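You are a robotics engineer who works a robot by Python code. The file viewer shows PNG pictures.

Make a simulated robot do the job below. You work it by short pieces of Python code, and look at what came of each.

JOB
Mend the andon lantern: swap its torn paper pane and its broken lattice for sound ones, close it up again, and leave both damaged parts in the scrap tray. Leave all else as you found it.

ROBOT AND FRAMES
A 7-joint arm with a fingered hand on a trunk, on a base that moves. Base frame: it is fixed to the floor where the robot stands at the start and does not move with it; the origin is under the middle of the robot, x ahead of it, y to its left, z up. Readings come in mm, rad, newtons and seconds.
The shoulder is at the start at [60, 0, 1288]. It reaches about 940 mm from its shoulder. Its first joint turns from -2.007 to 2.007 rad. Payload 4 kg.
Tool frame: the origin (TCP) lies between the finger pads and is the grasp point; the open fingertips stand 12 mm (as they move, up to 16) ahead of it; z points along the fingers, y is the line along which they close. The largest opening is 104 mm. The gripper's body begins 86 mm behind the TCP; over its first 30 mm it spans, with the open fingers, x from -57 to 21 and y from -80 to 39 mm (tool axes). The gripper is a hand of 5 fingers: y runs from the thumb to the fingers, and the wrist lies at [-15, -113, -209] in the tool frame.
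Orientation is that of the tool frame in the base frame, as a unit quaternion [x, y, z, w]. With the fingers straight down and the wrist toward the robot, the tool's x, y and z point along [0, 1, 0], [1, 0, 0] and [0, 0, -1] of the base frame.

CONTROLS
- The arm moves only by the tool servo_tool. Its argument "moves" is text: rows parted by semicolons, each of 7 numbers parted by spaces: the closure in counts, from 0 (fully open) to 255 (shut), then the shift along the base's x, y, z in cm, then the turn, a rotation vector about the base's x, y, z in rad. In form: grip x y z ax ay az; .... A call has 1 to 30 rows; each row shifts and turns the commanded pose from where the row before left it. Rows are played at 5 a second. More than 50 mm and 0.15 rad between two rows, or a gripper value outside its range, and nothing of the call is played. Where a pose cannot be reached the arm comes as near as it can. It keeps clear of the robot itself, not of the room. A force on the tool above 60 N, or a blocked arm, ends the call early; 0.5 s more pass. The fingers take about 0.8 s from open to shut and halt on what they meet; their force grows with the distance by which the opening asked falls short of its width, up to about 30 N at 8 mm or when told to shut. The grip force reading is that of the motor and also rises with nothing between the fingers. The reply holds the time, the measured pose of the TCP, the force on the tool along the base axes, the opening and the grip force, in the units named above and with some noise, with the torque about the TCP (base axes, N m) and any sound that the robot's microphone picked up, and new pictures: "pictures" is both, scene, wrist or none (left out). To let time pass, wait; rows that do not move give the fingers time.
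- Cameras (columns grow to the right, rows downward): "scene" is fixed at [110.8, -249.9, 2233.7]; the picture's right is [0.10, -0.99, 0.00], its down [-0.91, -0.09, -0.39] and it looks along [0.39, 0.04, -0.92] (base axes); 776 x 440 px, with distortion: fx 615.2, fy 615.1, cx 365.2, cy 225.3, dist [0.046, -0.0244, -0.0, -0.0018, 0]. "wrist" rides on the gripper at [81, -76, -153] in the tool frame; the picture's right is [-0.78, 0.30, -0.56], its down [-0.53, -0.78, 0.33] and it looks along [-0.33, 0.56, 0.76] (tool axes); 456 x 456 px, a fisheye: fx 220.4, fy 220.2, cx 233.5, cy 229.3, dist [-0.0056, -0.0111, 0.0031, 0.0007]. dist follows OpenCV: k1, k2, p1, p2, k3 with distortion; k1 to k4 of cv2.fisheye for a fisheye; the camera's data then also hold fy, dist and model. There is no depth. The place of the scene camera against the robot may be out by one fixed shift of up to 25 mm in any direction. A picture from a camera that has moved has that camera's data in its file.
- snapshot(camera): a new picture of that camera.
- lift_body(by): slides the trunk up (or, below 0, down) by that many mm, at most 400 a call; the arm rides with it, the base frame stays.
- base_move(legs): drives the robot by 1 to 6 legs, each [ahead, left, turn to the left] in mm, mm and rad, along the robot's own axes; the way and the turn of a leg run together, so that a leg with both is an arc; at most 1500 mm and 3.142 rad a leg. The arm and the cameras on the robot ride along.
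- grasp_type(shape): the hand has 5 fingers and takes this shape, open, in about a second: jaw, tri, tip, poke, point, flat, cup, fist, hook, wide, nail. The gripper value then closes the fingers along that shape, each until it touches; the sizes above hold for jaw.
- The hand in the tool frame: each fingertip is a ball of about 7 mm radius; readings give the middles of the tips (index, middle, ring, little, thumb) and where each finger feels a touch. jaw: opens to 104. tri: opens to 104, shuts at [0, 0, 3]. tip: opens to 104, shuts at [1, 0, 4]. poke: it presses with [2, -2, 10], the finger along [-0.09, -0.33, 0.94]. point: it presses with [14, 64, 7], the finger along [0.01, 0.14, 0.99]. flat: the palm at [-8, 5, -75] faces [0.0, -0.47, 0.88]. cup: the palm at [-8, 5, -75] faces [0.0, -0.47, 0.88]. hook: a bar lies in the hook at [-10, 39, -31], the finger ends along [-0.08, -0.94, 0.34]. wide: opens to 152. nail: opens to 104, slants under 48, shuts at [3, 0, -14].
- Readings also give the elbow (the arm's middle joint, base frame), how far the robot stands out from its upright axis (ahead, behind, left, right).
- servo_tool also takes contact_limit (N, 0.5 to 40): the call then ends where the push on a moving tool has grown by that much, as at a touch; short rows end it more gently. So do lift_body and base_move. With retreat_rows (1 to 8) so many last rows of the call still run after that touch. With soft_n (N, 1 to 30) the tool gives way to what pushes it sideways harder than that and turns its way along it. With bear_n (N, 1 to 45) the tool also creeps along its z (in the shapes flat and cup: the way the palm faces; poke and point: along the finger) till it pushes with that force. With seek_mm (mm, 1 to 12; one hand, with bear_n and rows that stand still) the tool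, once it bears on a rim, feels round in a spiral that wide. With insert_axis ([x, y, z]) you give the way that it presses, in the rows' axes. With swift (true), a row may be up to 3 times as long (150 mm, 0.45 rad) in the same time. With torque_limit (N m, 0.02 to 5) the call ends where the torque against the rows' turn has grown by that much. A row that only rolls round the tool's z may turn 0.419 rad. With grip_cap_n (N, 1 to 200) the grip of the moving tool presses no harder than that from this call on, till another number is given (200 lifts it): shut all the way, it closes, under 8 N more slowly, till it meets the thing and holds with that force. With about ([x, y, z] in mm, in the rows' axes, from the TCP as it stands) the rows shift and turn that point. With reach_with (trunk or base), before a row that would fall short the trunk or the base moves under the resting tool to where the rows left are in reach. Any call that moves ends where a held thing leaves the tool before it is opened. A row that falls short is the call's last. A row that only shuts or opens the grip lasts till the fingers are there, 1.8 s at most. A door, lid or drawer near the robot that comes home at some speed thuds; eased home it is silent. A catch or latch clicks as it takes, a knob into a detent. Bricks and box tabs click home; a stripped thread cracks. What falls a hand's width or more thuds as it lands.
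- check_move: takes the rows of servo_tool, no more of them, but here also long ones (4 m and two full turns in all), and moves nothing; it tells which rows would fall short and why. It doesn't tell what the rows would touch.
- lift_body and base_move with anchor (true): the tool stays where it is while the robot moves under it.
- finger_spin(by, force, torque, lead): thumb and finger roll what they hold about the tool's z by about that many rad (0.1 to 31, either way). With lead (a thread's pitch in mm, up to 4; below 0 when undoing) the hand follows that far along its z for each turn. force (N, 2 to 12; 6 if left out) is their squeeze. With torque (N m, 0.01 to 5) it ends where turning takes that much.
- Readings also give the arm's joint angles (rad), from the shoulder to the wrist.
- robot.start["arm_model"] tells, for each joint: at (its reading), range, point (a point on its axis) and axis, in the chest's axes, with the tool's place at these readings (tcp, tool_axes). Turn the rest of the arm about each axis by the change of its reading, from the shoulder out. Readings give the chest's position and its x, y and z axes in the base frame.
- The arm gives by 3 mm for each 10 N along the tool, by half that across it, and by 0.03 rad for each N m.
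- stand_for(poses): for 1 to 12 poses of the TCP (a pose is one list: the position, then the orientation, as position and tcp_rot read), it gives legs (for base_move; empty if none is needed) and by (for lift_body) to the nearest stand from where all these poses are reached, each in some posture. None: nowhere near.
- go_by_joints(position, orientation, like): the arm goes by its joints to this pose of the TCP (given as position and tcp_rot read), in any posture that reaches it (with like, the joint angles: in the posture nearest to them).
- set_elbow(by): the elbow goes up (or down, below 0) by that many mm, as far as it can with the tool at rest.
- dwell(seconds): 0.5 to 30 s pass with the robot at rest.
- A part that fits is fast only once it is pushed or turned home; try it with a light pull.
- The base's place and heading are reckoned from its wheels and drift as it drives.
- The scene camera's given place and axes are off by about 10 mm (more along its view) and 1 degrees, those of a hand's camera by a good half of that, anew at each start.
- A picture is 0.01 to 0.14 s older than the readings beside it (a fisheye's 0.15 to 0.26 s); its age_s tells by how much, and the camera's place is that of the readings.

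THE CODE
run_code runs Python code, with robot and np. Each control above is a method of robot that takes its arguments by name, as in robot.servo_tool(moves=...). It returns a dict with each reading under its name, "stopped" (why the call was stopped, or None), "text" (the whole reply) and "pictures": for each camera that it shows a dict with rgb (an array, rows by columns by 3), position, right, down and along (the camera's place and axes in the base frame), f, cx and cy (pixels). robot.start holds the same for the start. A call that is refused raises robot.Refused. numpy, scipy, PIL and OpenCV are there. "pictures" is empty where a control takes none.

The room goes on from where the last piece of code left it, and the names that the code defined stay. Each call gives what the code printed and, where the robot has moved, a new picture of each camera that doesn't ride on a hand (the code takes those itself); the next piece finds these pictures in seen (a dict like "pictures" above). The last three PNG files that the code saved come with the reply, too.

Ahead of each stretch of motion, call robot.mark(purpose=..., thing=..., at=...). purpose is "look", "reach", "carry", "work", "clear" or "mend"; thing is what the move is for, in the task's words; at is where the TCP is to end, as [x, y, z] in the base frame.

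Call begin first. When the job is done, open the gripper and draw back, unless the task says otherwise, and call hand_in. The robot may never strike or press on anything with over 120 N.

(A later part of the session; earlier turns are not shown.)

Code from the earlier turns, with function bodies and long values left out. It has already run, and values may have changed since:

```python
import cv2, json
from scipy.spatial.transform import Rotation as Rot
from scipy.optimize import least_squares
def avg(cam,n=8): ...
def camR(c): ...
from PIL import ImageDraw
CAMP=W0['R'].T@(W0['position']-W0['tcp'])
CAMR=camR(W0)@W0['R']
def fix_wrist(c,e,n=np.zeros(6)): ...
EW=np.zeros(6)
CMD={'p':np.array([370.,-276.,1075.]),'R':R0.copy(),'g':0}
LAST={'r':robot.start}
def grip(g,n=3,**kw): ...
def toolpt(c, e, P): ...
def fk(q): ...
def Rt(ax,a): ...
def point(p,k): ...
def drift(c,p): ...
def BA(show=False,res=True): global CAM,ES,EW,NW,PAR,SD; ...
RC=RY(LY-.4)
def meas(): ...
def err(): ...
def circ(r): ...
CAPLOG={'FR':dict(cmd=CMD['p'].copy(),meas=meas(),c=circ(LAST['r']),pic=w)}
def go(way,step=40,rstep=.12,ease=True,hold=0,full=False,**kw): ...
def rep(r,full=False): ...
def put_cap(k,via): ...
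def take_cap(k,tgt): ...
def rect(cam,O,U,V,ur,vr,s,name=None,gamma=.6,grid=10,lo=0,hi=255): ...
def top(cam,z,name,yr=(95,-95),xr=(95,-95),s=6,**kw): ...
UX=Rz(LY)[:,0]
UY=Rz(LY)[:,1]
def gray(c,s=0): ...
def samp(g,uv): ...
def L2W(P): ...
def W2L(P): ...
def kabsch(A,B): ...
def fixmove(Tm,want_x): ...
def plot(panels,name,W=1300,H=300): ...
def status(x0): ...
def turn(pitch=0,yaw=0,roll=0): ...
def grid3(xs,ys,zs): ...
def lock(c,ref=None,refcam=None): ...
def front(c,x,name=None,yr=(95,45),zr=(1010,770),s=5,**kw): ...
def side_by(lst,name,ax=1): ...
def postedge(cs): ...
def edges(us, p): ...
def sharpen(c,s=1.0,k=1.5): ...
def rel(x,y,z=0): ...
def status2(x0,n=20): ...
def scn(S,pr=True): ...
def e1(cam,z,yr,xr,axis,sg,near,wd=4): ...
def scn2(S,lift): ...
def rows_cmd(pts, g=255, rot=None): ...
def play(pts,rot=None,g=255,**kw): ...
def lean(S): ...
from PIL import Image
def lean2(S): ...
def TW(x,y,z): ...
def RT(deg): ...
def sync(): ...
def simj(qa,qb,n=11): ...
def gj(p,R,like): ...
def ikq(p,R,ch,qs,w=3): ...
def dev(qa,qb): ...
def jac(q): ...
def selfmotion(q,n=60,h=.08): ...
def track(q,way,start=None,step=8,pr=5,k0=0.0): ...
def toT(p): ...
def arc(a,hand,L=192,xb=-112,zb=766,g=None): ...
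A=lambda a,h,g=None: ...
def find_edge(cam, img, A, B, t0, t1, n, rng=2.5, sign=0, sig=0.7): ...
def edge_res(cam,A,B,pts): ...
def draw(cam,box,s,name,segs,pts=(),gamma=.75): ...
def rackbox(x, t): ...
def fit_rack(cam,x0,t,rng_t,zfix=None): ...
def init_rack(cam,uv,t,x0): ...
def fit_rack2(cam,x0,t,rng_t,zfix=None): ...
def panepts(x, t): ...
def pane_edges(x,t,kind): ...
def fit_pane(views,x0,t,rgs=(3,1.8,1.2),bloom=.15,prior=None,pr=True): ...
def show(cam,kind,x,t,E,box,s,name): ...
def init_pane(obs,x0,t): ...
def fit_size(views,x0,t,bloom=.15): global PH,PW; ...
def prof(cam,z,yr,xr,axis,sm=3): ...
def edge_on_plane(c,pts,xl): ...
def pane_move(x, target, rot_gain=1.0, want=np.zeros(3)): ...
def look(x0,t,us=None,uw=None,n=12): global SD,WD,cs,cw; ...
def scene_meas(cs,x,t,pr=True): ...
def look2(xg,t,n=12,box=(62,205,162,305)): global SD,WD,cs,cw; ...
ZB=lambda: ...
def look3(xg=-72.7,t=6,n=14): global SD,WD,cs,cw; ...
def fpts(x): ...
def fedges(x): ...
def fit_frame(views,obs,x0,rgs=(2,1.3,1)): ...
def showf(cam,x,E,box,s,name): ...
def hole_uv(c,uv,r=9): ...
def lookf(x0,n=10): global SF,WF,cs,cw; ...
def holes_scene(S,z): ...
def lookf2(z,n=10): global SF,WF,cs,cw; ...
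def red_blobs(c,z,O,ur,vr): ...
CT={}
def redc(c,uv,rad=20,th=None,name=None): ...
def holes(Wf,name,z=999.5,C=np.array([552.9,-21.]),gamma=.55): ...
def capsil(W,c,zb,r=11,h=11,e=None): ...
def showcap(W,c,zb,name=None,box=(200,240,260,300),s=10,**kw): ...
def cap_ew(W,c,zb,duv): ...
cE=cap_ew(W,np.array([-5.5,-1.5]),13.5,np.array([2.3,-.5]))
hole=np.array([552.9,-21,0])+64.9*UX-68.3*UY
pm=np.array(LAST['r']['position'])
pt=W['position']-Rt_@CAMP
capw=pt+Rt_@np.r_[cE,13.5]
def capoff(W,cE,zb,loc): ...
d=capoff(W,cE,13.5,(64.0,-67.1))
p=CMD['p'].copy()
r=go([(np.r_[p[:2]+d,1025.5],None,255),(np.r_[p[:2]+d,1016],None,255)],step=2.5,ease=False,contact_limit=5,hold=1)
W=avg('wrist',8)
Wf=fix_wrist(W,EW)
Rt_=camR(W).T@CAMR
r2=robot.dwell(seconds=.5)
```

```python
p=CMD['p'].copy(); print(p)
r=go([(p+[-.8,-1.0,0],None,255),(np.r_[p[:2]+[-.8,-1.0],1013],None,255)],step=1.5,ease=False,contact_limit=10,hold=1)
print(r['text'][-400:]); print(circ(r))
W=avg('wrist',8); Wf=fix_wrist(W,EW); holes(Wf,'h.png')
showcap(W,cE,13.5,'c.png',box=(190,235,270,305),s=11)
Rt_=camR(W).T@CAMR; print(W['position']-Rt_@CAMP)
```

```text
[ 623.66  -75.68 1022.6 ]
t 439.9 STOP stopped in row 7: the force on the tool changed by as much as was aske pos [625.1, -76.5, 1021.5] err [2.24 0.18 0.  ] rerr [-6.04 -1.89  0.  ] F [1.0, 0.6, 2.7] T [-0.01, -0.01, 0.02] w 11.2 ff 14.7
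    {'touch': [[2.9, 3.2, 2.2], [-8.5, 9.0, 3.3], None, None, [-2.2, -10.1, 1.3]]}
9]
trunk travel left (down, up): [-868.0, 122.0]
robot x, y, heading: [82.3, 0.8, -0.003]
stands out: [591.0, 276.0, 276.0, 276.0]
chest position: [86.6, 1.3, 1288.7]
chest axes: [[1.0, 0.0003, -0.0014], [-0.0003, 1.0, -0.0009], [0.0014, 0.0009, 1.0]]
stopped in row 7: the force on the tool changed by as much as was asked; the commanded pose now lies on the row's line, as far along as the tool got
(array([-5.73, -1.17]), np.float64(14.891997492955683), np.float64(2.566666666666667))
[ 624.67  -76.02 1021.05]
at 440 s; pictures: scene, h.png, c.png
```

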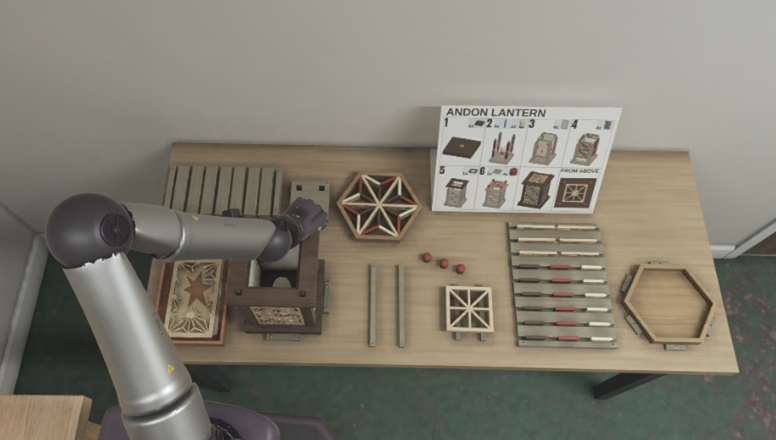

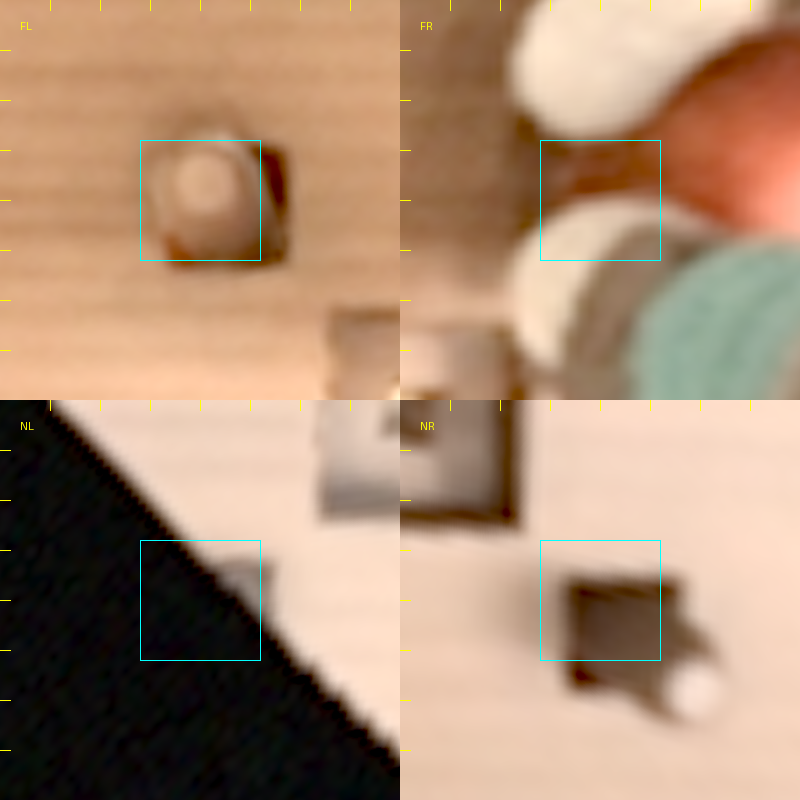

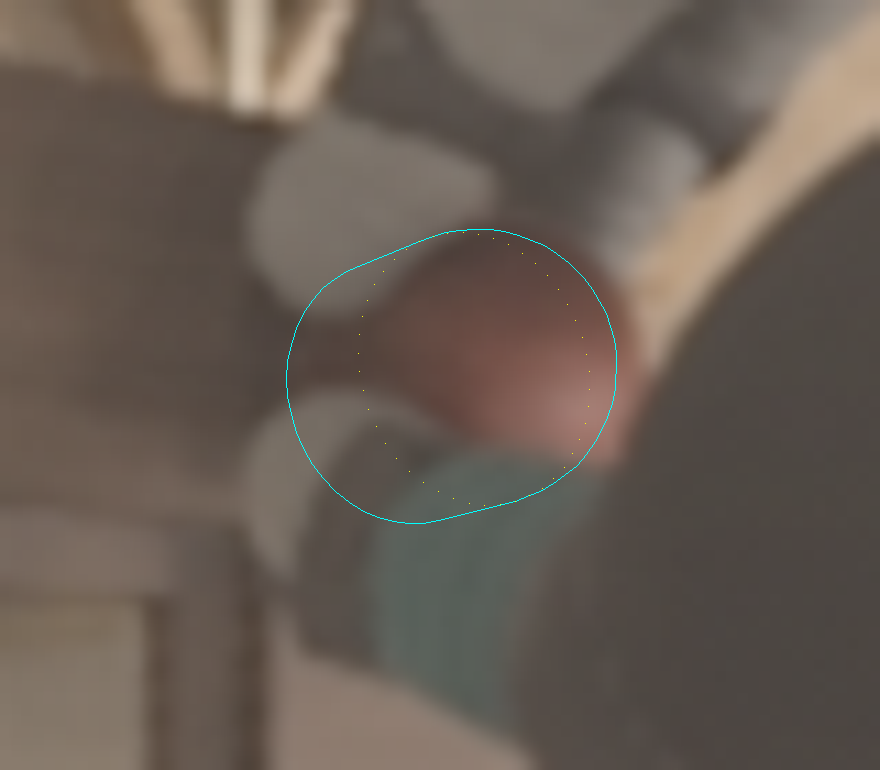

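```python
W=avg('wrist',24); Wf=fix_wrist(W,EW)
def patch(Wf,loc,z=999.5,half=25,s=10,gamma=.6,C=np.array([552.9,-21.]),lohi=None):
    O=np.r_[C,z]+loc[0]*UX+loc[1]*UY
    img,us,vs=rect(Wf,O,-UY,-UX,(-half,half),(-half,half),s)
    img=np.clip(img,0,255); lo,hi=lohi or (np.percentile(img,.5),np.percentile(img,99))
    im=Image.fromarray((np.clip((img-lo)/(hi-lo),0,1)**gamma*255).astype(np.uint8)); d=ImageDraw.Draw(im)
    for t in range(-half+5,half,5):
        d.line([(half+t)*s,0,(half+t)*s,10],fill=(255,255,0)); d.line([0,(half+t)*s,10,(half+t)*s],fill=(255,255,0))
    return np.array(im)
a=patch(Wf,(-70,-72),half=20,s=15); b=patch(Wf,(66,66),half=20,s=15)
Image.fromarray(np.hstack([a,b])).save('p.png')
o=fix_wrist(CAPLOG['FR']['pic'],EW)
Image.fromarray(np.hstack([patch(o,(62,-70),half=35,s=9,lohi=(25,140)),patch(Wf,(62,-70),half=35,s=9,lohi=(25,140))])).save('q.png')
print(o['position'],Wf['position'])
```

```text
[ 572.15   17.34 1163.23] [ 573.17   20.13 1172.71]
at 440 s; pictures: p.png, q.png
```

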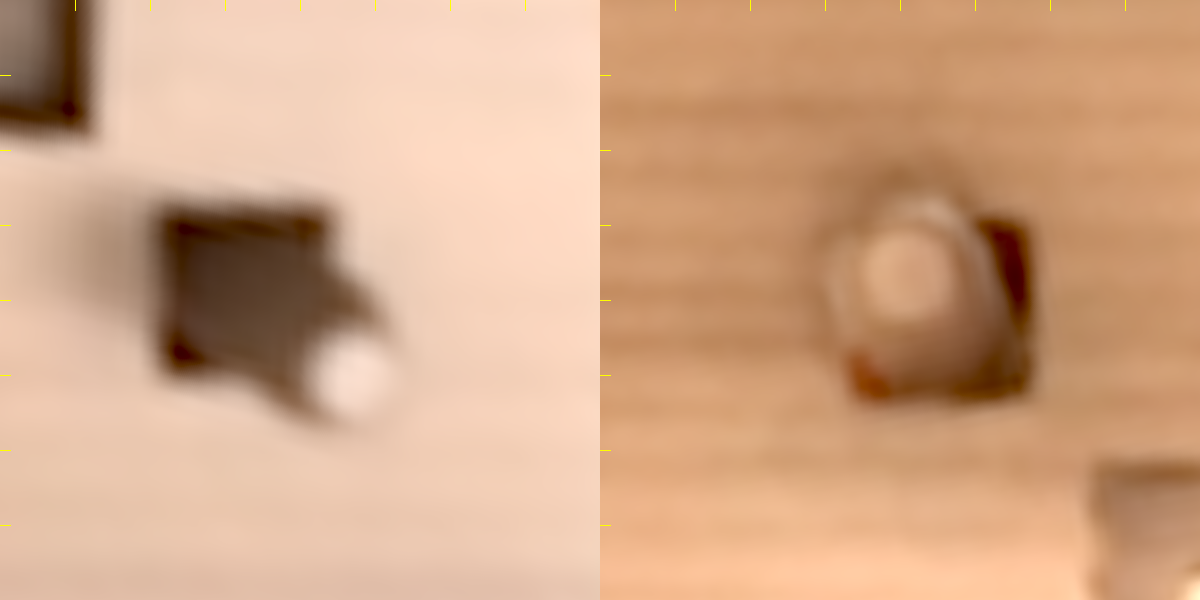

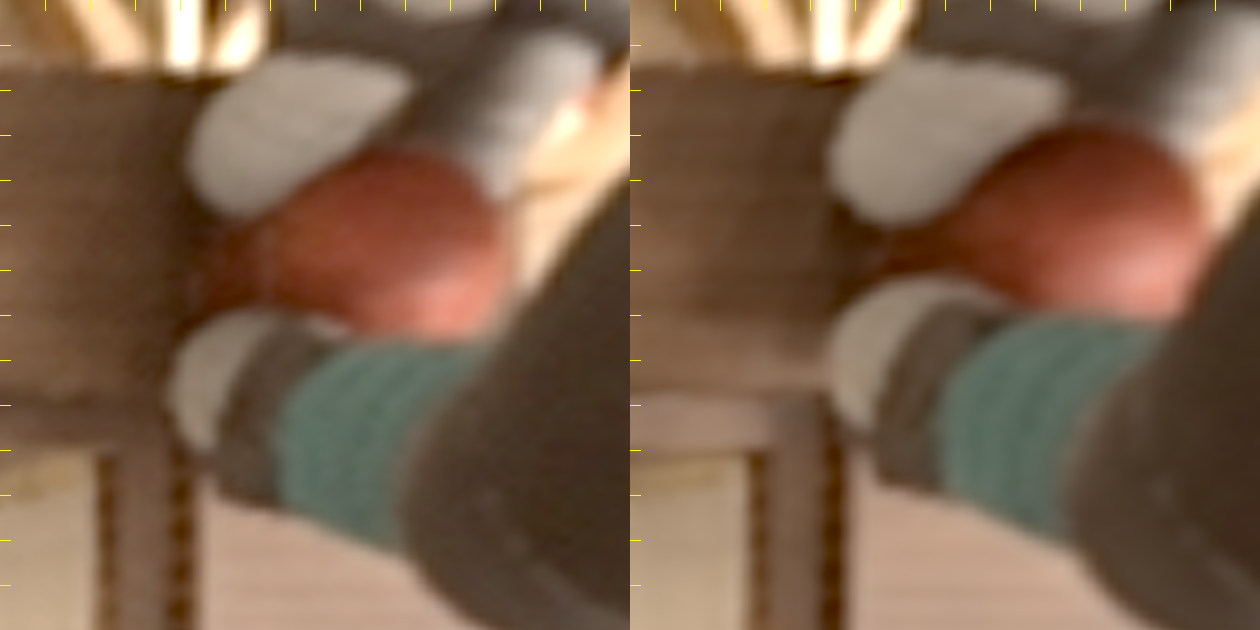

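```python
def ft(n=30):
    rs=[robot.snapshot(camera='wrist') for i in range(n)]
    if 'wrist_torque' not in rs[0]: print(rs[0].keys()); return None
    F=np.array([x['ft_force'] for x in rs]); T=np.array([x['wrist_torque'] for x in rs]); P=np.array([x['position'] for x in rs]); tips=np.array([x['fingertips'] for x in rs])
    print('F',F.mean(0),'T mNm',T.mean(0)*1e3,'+-',T.std(0)*1e3/np.sqrt(n),'pos',P.mean(0),'tips',tips.mean(0)[[0,1,4]].round(1).tolist())
    return F.mean(0),T.mean(0),P.mean(0)
f0=ft(40)
```

```text
dict_keys(['stopped', 'text', 'taken', 'pictures'])
at 440 s; pictures: none, as the robot has not moved
```

```python
robot.mark(purpose="mend",thing="red cap onto its pin",at=[625,-78,1013])
p=CMD['p'].copy()
r=go([(p+[0,0,2.5],None,255),(p+[1.0,-1.2,3.0],None,255)],step=2.5,ease=False,hold=2)
print(circ(r))
W=avg('wrist',16); Wf=fix_wrist(W,EW)
Image.fromarray(np.hstack([patch(o,(62,-70),half=35,s=9,lohi=(25,140)),patch(Wf,(62,-70),half=35,s=9,lohi=(25,140))])).save('q.png')
showcap(W,cE,13.5,'c.png',box=(190,235,270,305),s=11)
Rt_=camR(W).T@CAMR; print(W['position']-Rt_@CAMP,Wf['position'])
```

```text
t 441.3  pos [625.6, -78.0, 1023.0] err [ 1.74 -0.12 -1.5 ] rerr [-4.41 -0.72  0.  ] F [0.2, 0.3, -0.3] T [-0.01, -0.03, 0.01] w 11.1 ff 10.2
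    {'mean force': [-0.03, 0.04, -0.04], 'touch': [[3.8, 5.7, 2.5], [-7.5, 9.8, 4.0], None, None, [-3.6, -10.1, 2.3]]}
(array([-5.7 , -0.45]), np.float64(14.601298258420883), np.float64(3.1999999999999997))
[ 625.27  -77.35 1021.91] [ 573.78   18.73 1173.61]
at 441 s; pictures: scene, q.png, c.png
```

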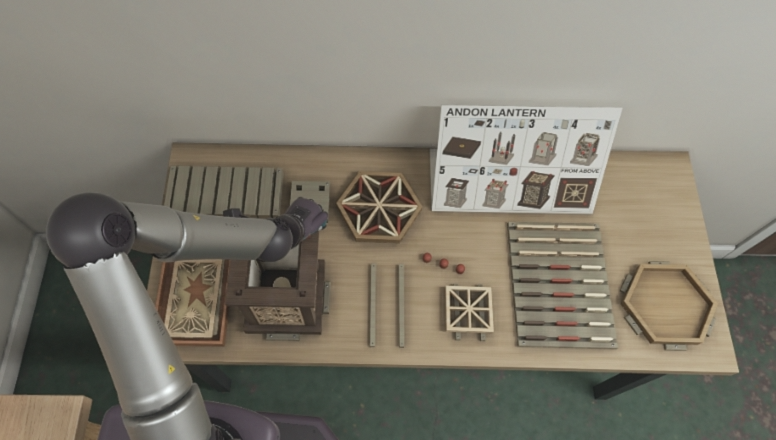

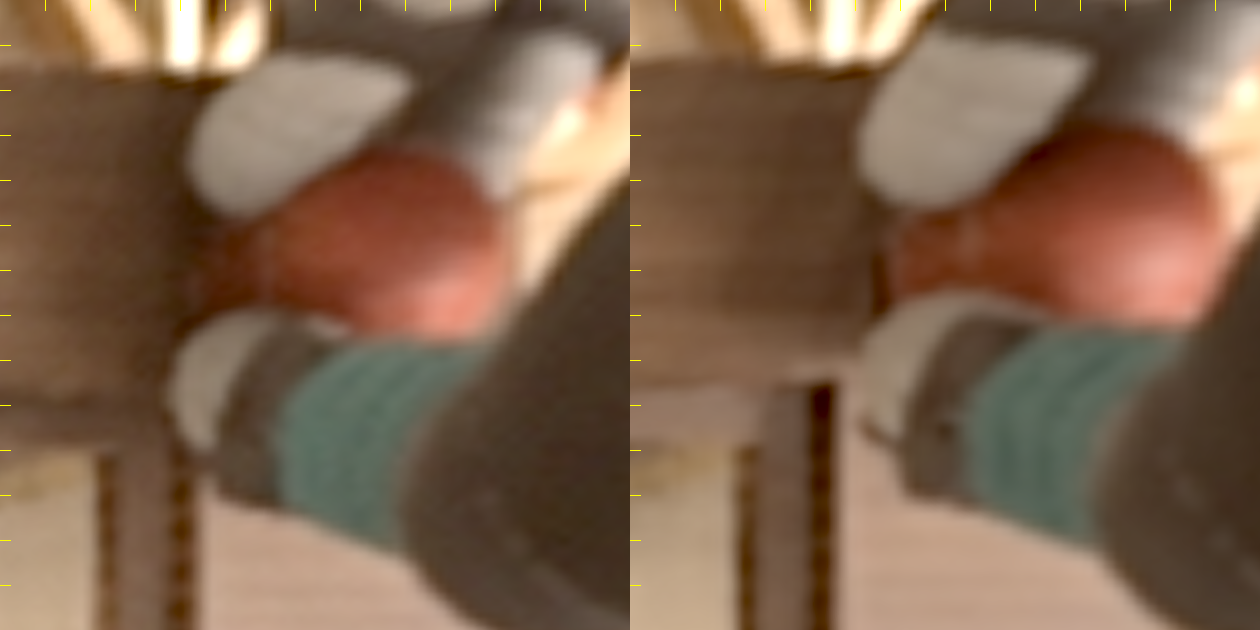

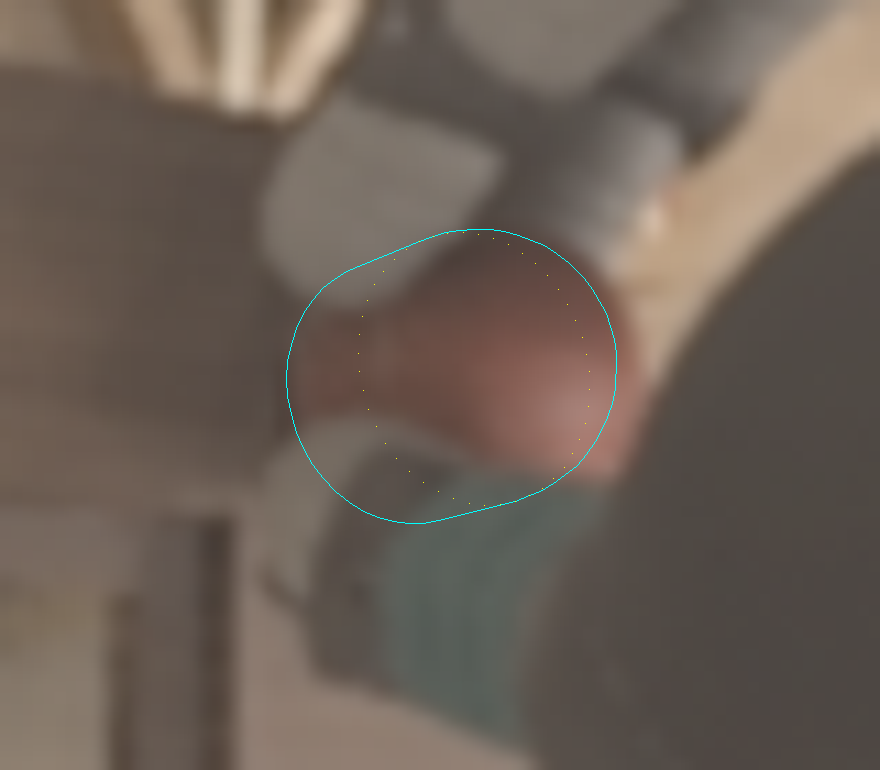

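```python
p=CMD['p'].copy()
r=go([(p+[1.9,0.1,0],None,255),(p+[1.9,0.1,-8],None,255)],step=1.5,ease=False,contact_limit=4,hold=1)
print(circ(r))
W=avg('wrist',16); Wf=fix_wrist(W,EW)
Image.fromarray(np.hstack([patch(o,(62,-70),half=35,s=9,lohi=(25,140)),patch(Wf,(62,-70),half=35,s=9,lohi=(25,140))])).save('q.png')
Rt_=camR(W).T@CAMR; print(W['position']-Rt_@CAMP,Wf['position'])
```

```text
t 443.2  pos [626.6, -77.1, 1016.3] err [ 0.84  0.68 -0.2 ] rerr [-4.41 -0.72  0.  ] F [0.2, -0.6, 0.1] T [-0.02, 0.05, -0.03] w 11.5 ff 10.4
    {'touch': [[1.6, 4.6, 2.1], [-9.1, 9.4, 2.5], None, None, [-1.9, -10.7, 2.7]]}
(array([-4.91, -1.  ]), np.float64(14.076429506246162), np.float64(3.033333333333333))
[ 626.65  -76.13 1014.3 ] [ 575.37   19.74 1166.2 ]
at 443 s; pictures: scene, q.png
```

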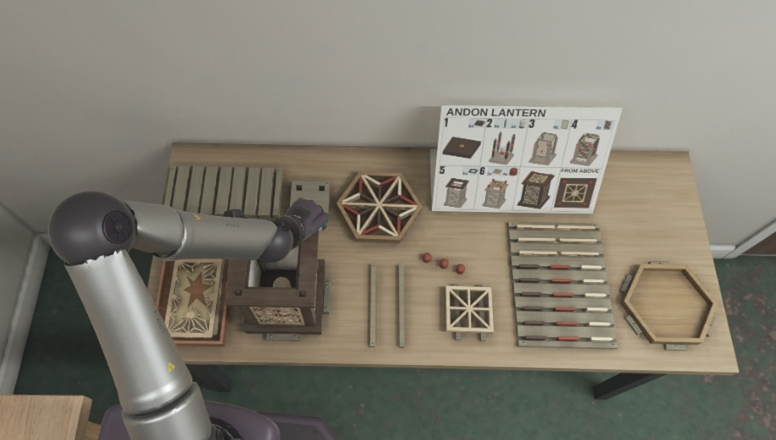

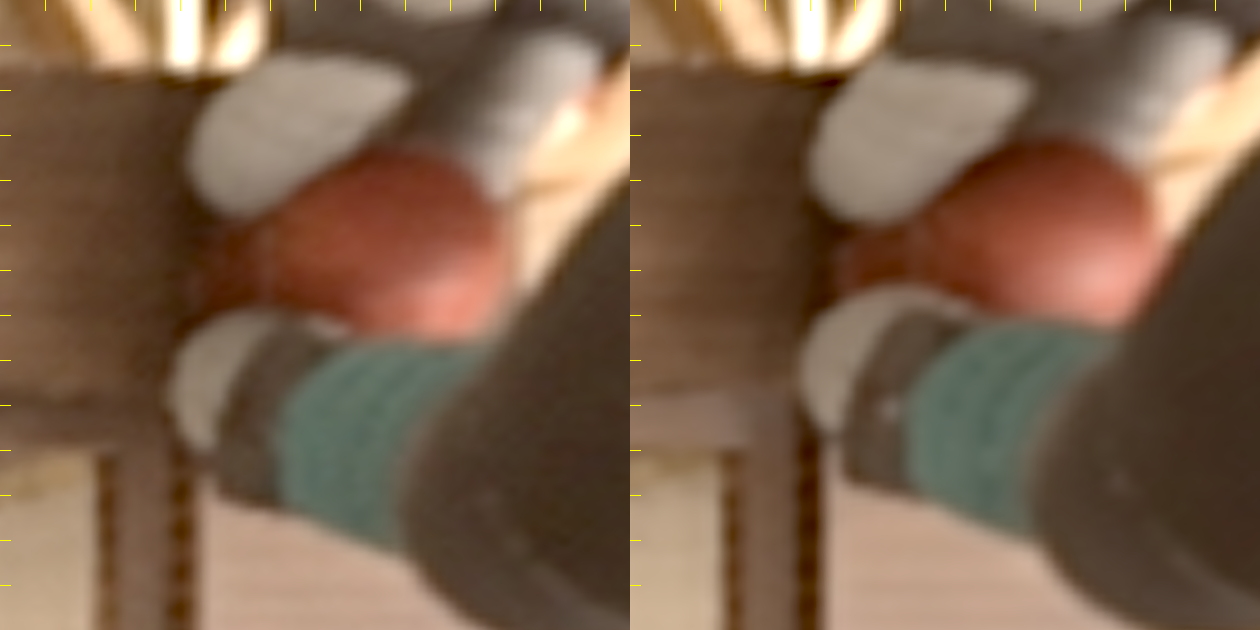

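```python
robot.mark(purpose="work",thing="red cap pressed home",at=[626,-77,1012])
p=CMD['p'].copy()
r=go([(np.r_[p[:2],1007],None,255)],step=1.2,ease=False,contact_limit=14,hold=1,grip_cap_n=25)
print(r['text']); print(circ(r))
W=avg('wrist',16); Wf=fix_wrist(W,EW)
Image.fromarray(np.hstack([patch(o,(62,-70),half=35,s=9,lohi=(25,140)),patch(Wf,(62,-70),half=35,s=9,lohi=(25,140))])).save('q.png')
Rt_=camR(W).T@CAMR; print(W['position']-Rt_@CAMP,Wf['position'])
```

```text
t 445.4  pos [628.0, -78.4, 1011.2] err [ 2.24 -0.62  4.2 ] rerr [-7.66 -3.06  2.8 ] F [0.3, 2.1, 10.2] T [-0.07, -0.03, 0.11] w 9.0 ff 24.4
    {'touch': [None, [-10.5, 9.7, 4.7], None, None, [-3.8, -10.1, 4.2]], 'heard': 'snap'}
time_s: 445.4
position: [628.0, -78.4, 1011.2]
tcp_rot: [0.81, 0.586, -0.001, 0.004]
ft_force: [0.3, 2.1, 10.2]
wrist_torque: [-0.07, -0.03, 0.11]
grip_width: 9.0
finger_force: 24.4
shape: tri
fingertips: [[4.1, -4.5, -0.8], [-8.2, 13.7, 2.7], [-25.0, -4.1, -66.0], [-36.8, -6.6, -70.1], [-2.0, -12.4, 1.8]]
touch: [-, [-10.5, 9.7, 4.7], -, -, [-3.8, -10.1, 4.2]]
joint angles: [-0.428, 0.913, -0.693, 1.993, -0.761, -0.382, 1.257]
elbow: [398.5, 117.5, 1501.0]
joints allow a turn about the tool's z of: [3.316, -6.109]
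trunk travel left (down, up): [-868.0, 122.0]
robot x, y, heading: [82.3, 0.9, -0.003]
stands out: [595.0, 276.0, 276.0, 276.0]
chest position: [85.2, 1.4, 1287.9]
chest axes: [[1.0, 0.0005, -0.0007], [-0.0005, 1.0, -0.0012], [0.0007, 0.0012, 1.0]]
heard: snap
(array([-9.41, -0.37]), np.float64(14.125578159421302), np.float64(1.2333333333333334))
[ 629.23  -75.02 1009.52] [ 577.     21.31 1160.82]
at 446 s; pictures: scene, q.png
```

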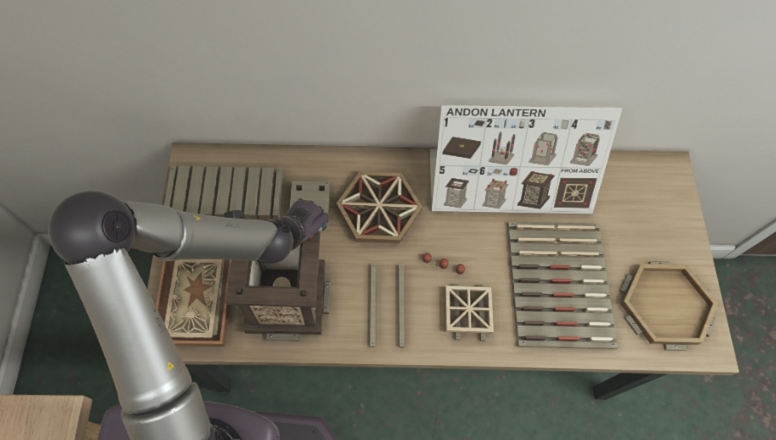

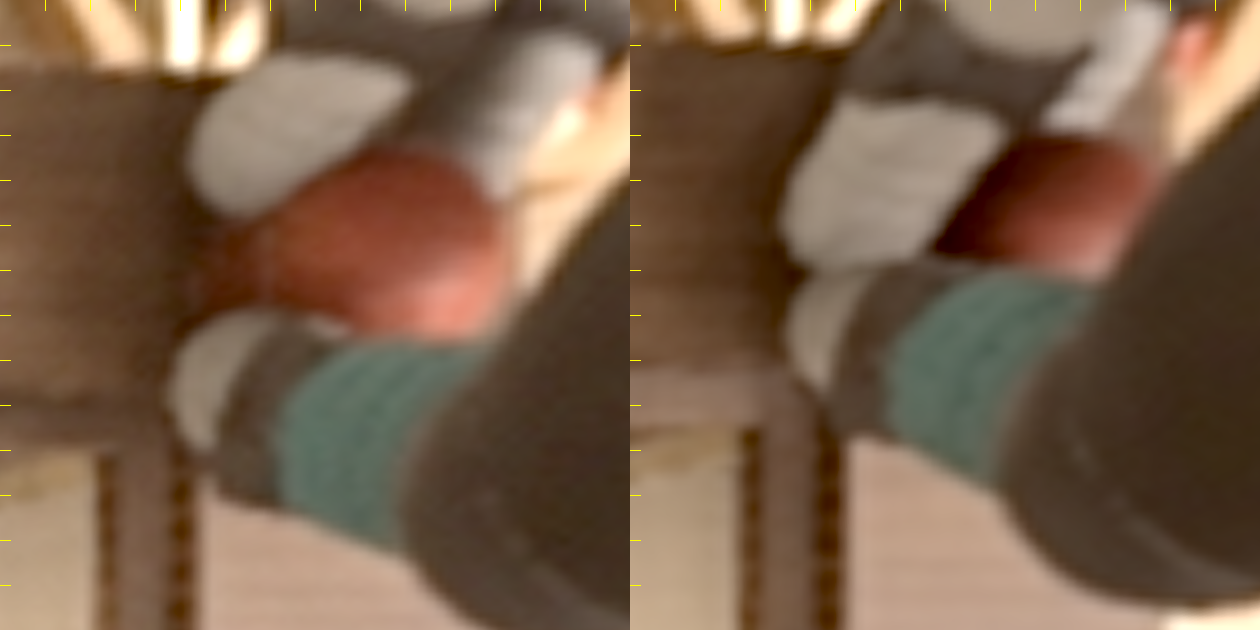

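```python
robot.mark(purpose="clear",thing="red cap",at=[626,-78,1045])
p=CMD['p'].copy()
r=go([(p+[0,0,3],None,200),(p+[0,0,5],None,160),(p+[0,0,8],None,150)],step=5,ease=False,hold=1,grip_cap_n=14)
r=go([(np.r_[p[:2],1045],None,150)],step=25)
W=avg('wrist',4); Wf=fix_wrist(W,EW)
Image.fromarray(np.hstack([patch(o,(62,-70),half=35,s=9,lohi=(25,140)),patch(Wf,(62,-70),half=35,s=9,lohi=(25,140))])).save('q.png')
```

```text
t 446.7  pos [626.8, -79.2, 1014.4] err [ 1.04 -1.42 -0.6 ] rerr [-4.41 -0.72  0.  ] F [-0.4, 0.6, 0.0] T [0.04, 0.0, -0.02] w 44.1 ff 0.0
t 447.8  pos [626.5, -78.2, 1042.8] err [ 0.74 -0.42 -2.2 ] rerr [-4.41 -0.72  1.62] F [-0.3, -0.6, -0.5] T [-0.02, 0.04, -0.01] w 42.0 ff 0.0
at 448 s; pictures: scene, q.png
```

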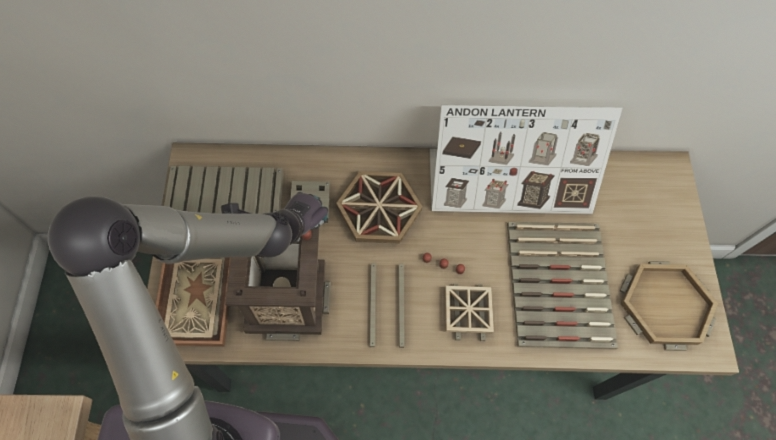

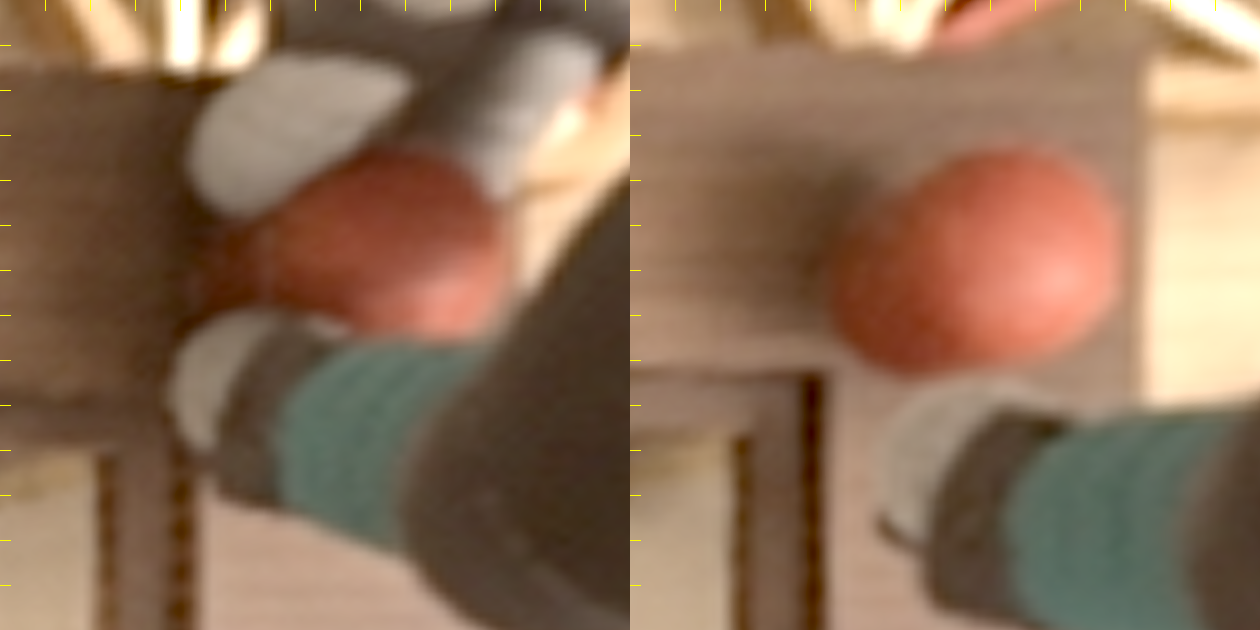

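```python
def to_cap(k,via):
    t=CT[k]
    robot.mark(purpose="reach",thing="red cap",at=[*t.round(0).tolist(),775])
    a=t+[-2.5,-1.2]
    r=go([(np.array(v,float),None,150) for v in via]+[(np.r_[a+[-2,8],900.],None,150),(np.r_[a,835.],None,150),(np.r_[a,797.],None,150)],step=40,hold=1)
    global W,Wf
    W=avg('wrist',6); Wf=fix_wrist(W,EW)
    Rt_=camR(W).T@CAMR; pt=W['position']-Rt_@CAMP
    ct=Rt_.T@(np.r_[t,761]-pt); print('pic tcp',pt,'cap in tool',ct)
    showcap(W,ct[:2]+[-1.9,1.6],ct[2],'c.png',box=(180,235,260,305),s=11)
    return ct
ct=to_cap('NR',[(640,-130,1052),(668,-240,1030)])
```

```text
t 452.0  pos [686.3, -365.1, 795.3] err [ 0.79  0.48 -1.7 ] rerr [-2.79  0.45  1.62] F [0.3, -0.9, 0.6] T [-0.03, -0.01, -0.01] w 42.0 ff 0.1
pic tcp [ 685.31 -365.18  794.32] cap in tool [ 1.69  2.26 33.32]
at 452 s; pictures: scene, c.png
```

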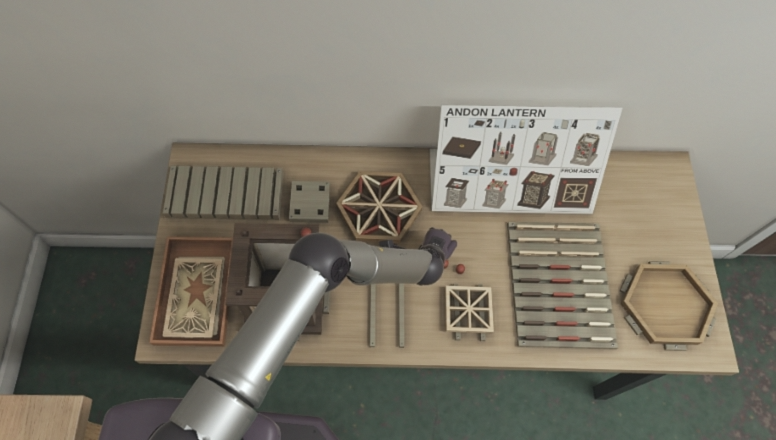

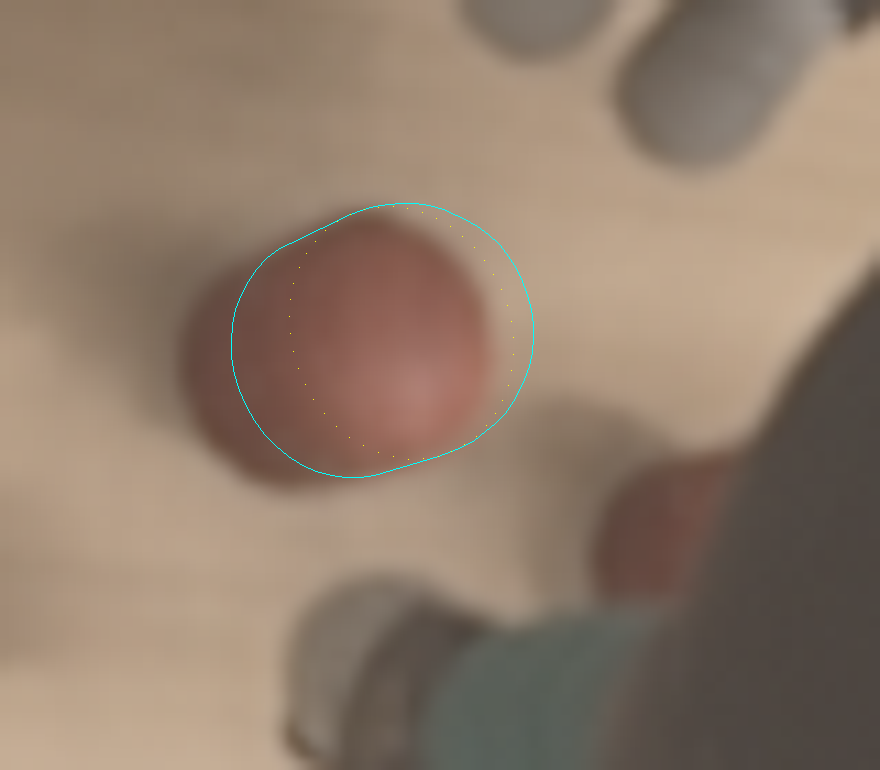

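```python
BIAS=np.array([-1.9,1.6])
c=cap_ew(W,ct[:2]+BIAS,ct[2],np.array([-4.4,1.2]))-BIAS; print(c)
d=(RC@np.r_[c-[1.3,-.5],0])[:2]; print(d)
p=CMD['p'].copy()
r=go([(np.r_[p[:2]+d,790.],None,150),(np.r_[p[:2]+d,776.5],None,150)],step=12,hold=1)
W=avg('wrist',6); Rt_=camR(W).T@CAMR; pt=W['position']-Rt_@CAMP; print(pt)
showcap(W,BIAS+[.5,0],r['position'][2]-761,'c.png',box=(180,235,260,305),s=11);
```

```text
[ 5.39 -1.18]
[0.64 4.1 ]
t 452.9  pos [687.6, -361.8, 775.9] err [ 1.44 -0.32 -0.6 ] rerr [-2.79  0.45  0.  ] F [-0.5, -0.3, -0.3] T [-0.01, 0.0, -0.03] w 42.0 ff 0.2
[ 687.18 -360.83  774.01]
at 453 s; pictures: scene, c.png
```

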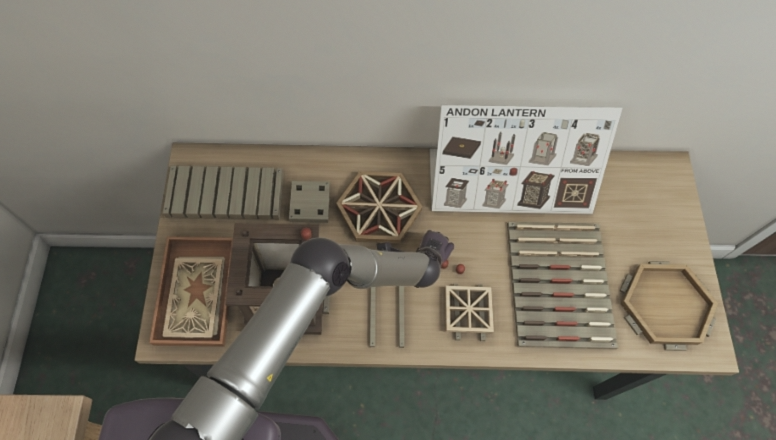

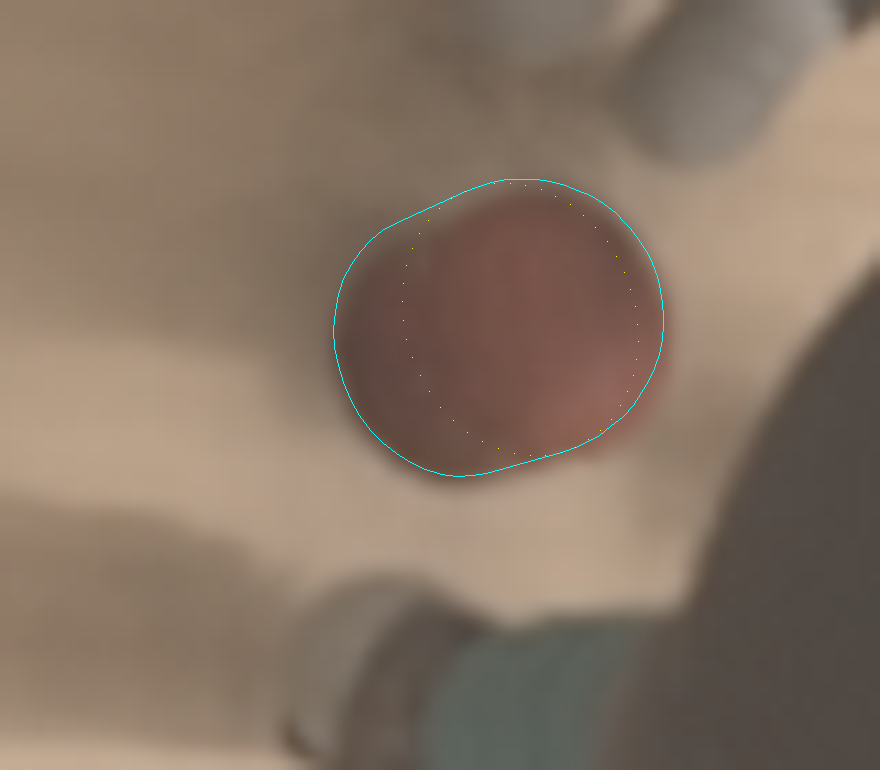

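```python
PIN=dict(FR=np.array([623.6,-82.6]),FL=np.array([613.1,49.0]),NR=np.array([492.0,-93.0]),NL=np.array([481.0,38.8]))
LOC=dict(FR=(66,-66),FL=(66,66),NR=(-66,-66),NL=(-66,66))
def carry_cap(k,via,zh=1033.):
    global W,Wf,ZB,C0
    r=grip(255,4,grip_cap_n=14); C0=circ(r)[0]; ZB=r['position'][2]-761; print(circ(r),ZB)
    assert sum(t is not None for t in r['touch'])>=2 and abs(C0).max()<7
    tgt=PIN[k]-(RC@np.r_[C0,0])[:2]
    robot.mark(purpose="carry",thing="red cap",at=[*tgt.round(0).tolist(),1014])
    p=CMD['p'].copy()
    r=go([(p+[0,0,30],None,255),(p+[-3,10,125],None,255)]+[(np.array(v,float),None,255) for v in via]+[(np.r_[tgt,1050.],None,255),(np.r_[tgt,zh],None,255)],step=42,hold=1)
    print(circ(r)); C0=(C0+circ(r)[0])/2
    look_cap(k)
def look_cap(k):
    global W,Wf
    W=avg('wrist',12); Wf=fix_wrist(W,EW); o=fix_wrist(CAPLOG[k]['pic'],EW)
    L=np.array(LOC[k])+[-2,-4]
    Image.fromarray(np.hstack([patch(o,L,half=35,s=9,lohi=(25,140)),patch(Wf,L,half=35,s=9,lohi=(25,140))])).save('q.png')
    holes(Wf,'h.png')
    showcap(W,C0+BIAS,ZB,'c.png',box=(180,235,260,305),s=11)
    Rt_=camR(W).T@CAMR; print('pic tcp',W['position']-Rt_@CAMP,'cam',Wf['position'],'old cam',o['position'])
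carry_cap('FL',[(668,-240,1035),(640,-130,1062),(622,-10,1060)])
```

```text
t 455.2  pos [687.6, -362.0, 775.5] err [ 1.44 -0.52 -1.  ] rerr [-2.79  0.45  0.  ] F [0.6, 0.9, 0.7] T [-0.01, -0.03, -0.01] w 11.0 ff 9.6
    {'mean force': [0.09, 0.03, -0.12], 'touch': [[4.7, 8.0, 2.9], [-6.1, 8.9, 3.6], None, None, [0.0, -9.8, 2.2]]}
   tips [[8.2, 11.7, 4.0], [-9.7, 13.4, 5.5], [-24.9, -7.7, -62.2], [-36.0, -8.1, -66.9], [0.5, -16.2, 3.4]]
(array([-1.99, -0.5 ]), np.float64(15.895734258636116), np.float64(4.3)) 14.5
t 459.7  pos [615.4, 52.0, 1031.2] err [ 1.2   1.27 -1.8 ] rerr [-4.41 -0.72  0.  ] F [0.3, -0.2, -0.2] T [0.0, -0.02, -0.01] w 11.3 ff 13.8
    {'touch': [[5.2, 8.4, 3.4], [-6.8, 9.2, 3.1], None, None, [-0.5, -10.5, 1.8]]}
(array([-2.1 , -0.78]), np.float64(14.91992194406507), np.float64(4.0))
pic tcp [ 616.37   53.07 1030.53] cam [ 565.07  149.13 1182.31] old cam [ 563.16  143.94 1162.23]
at 460 s; pictures: scene, q.png, h.png, c.png
```

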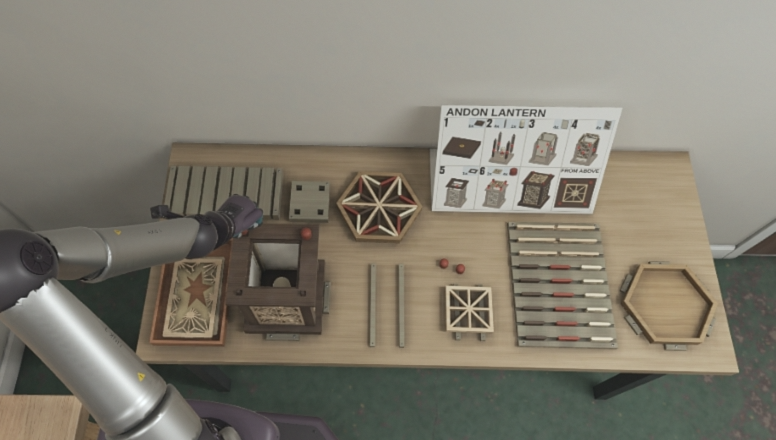

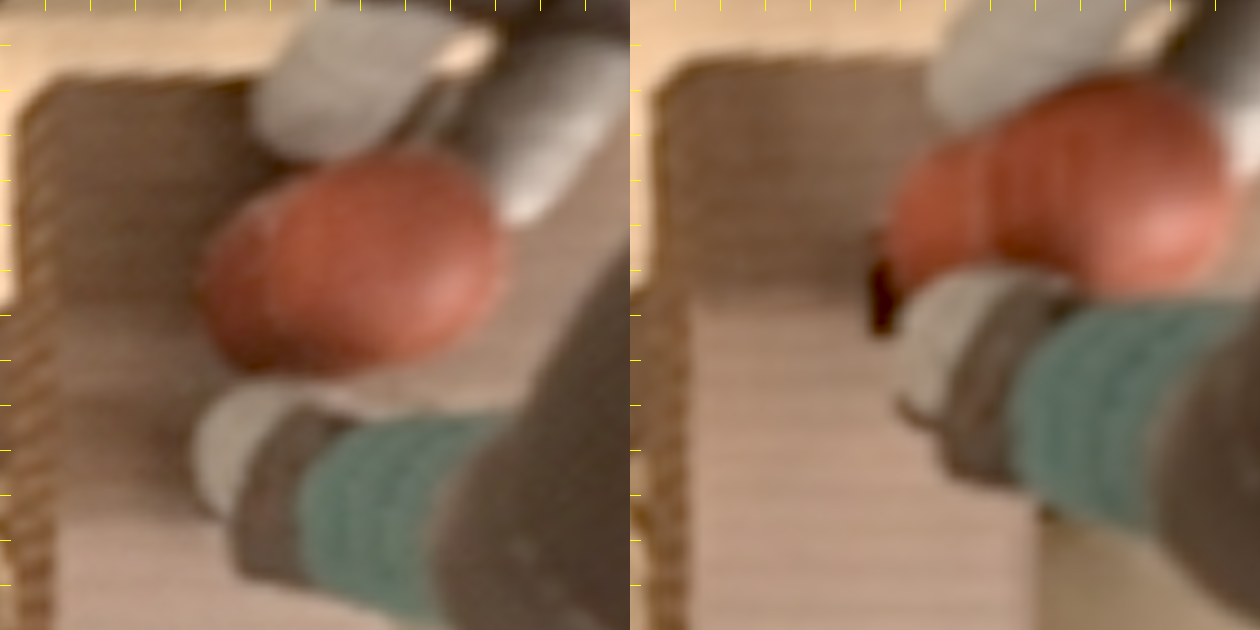

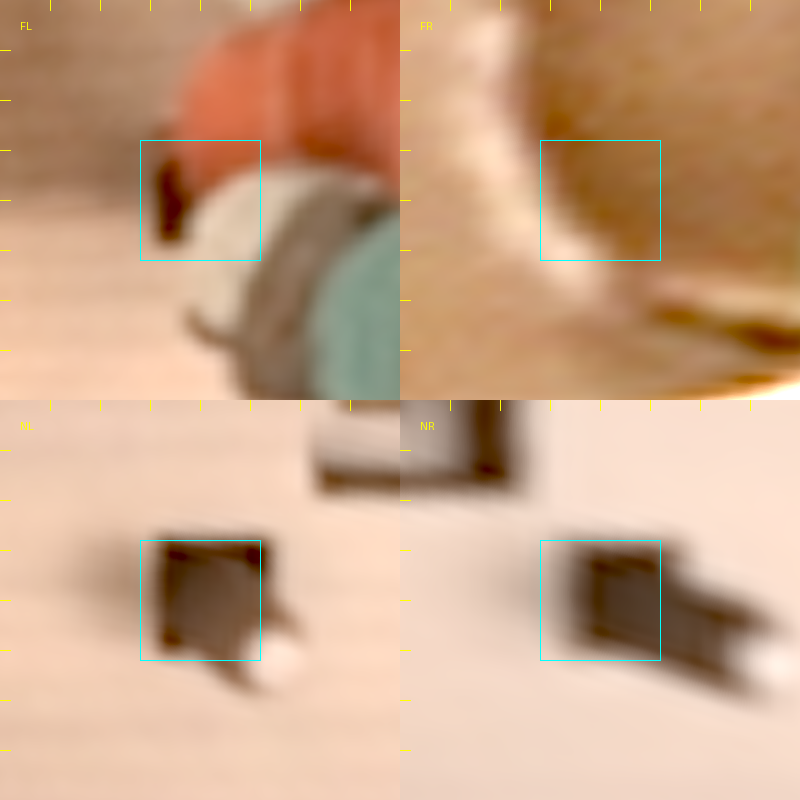

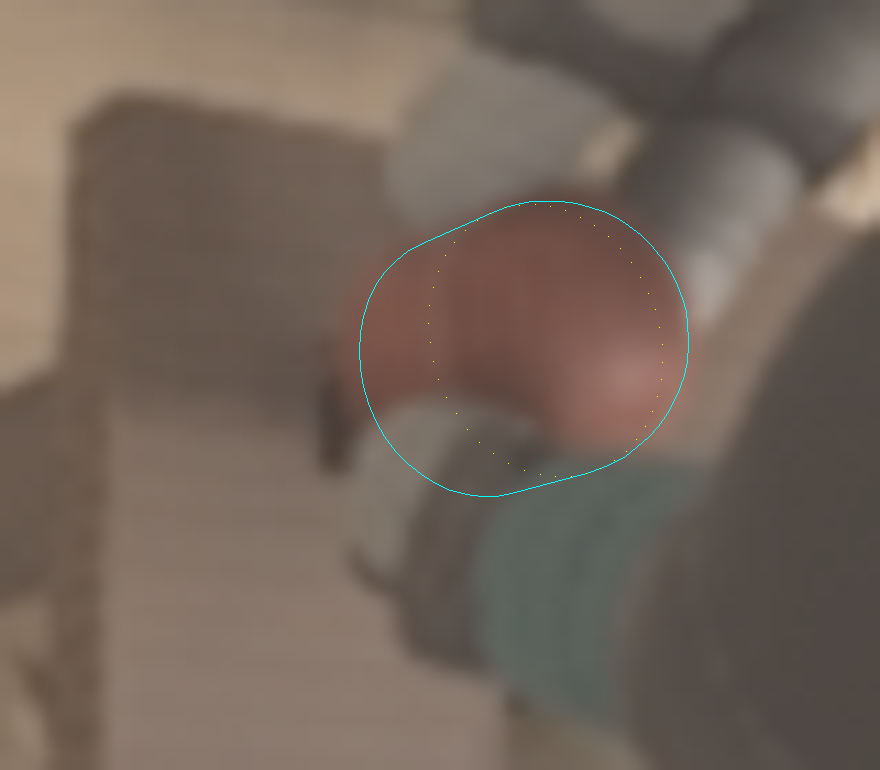

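```python
def overlay(k,hole_px,dh,name='q.png',r=10.6,h=14):
    # expected outline of a cap centred on the hole (patch px), dh above the frame
    L=np.array(LOC[k])+[-2,-4]
    im=Image.fromarray(patch(Wf,L,half=40,s=10,lohi=(25,140))); d=ImageDraw.Draw(im)
    cam=W2L(Wf['position'])[0]; H=Wf['position'][2]-999.5
    return im
def sil_px(k,holeloc,dh,half=40,s=10,r=10.6,h=14):
    L=np.array(LOC[k])+[-2,-4]; C=np.array([552.9,-21,999.5]); v=Wf['position']-C; cam=np.array([v@UX,v@UY,v[2]])
    th=np.linspace(0,2*np.pi,48); P=[np.c_[r*np.cos(th),r*np.sin(th),np.zeros(48)]]
    for ph in np.linspace(0,1.5,10): P.append(np.c_[r*np.cos(ph)*np.cos(th),r*np.cos(ph)*np.sin(th),np.full(48,h+r*np.sin(ph))])
    P=np.vstack(P)+[holeloc[0],holeloc[1],dh]; Q=cam+(P-cam)*(cam[2]/(cam[2]-P[:,2]))[:,None]
    f=lambda Q: np.c_[(half+L[1]-Q[:,1])*s,(half+L[0]-Q[:,0])*s]
    hull=cv2.convexHull(f(Q).astype(np.float32))[:,0]
    return hull,f
def view(k,off,dh,name='q.png'):
    # off: shift of the frame (local x,y) in this picture
    L=np.array(LOC[k])+[-2,-4]; off=np.array(off,float)
    im=Image.fromarray(patch(Wf,L,half=40,s=10,lohi=(25,140))); d=ImageDraw.Draw(im)
    hull,f=sil_px(k,np.array(LOC[k])*66.2/66+off,dh)
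    d.line([tuple(q) for q in np.vstack([hull,hull[:1]])],fill=(0,255,255))
    for c,hh in ((off,92),(off,56),(np.array(LOC[k])*66.2/66+off,5.9)):
        Q=np.array([[1,1],[1,-1],[-1,-1],[-1,1],[1,1]])*hh+c; d.line([tuple(q) for q in f(Q)],fill=(255,255,0))
    im.save(name)
view('FL',(1.0,-1.8),17.2,'q0.png')
p=CMD['p'].copy()
r=go([(p+[-1.5,-2.7,-2],None,255),(p+[-1.5,-2.7,-5],None,255)],step=3,ease=False,hold=2,contact_limit=3)
W=avg('wrist',12); Wf=fix_wrist(W,EW); print(circ(r))
view('FL',(1.0,-1.8),r['position'][2]-ZB-999.5)
```

```text
t 460.9  pos [613.9, 48.6, 1027.3] err [ 1.2   0.57 -0.7 ] rerr [-2.79  0.45  0.  ] F [-0.1, 0.4, -0.3] T [-0.01, 0.0, 0.03] w 11.3 ff 13.5
    {'mean force': [-0.3, -0.1, -0.18], 'touch': [[5.3, 8.5, 3.0], [-6.5, 9.3, 3.2], None, None, [0.0, -10.0, 2.2]]}
(array([-2.1 , -0.78]), np.float64(14.91992194406507), np.float64(4.0))
at 461 s; pictures: scene, q0.png, q.png
```

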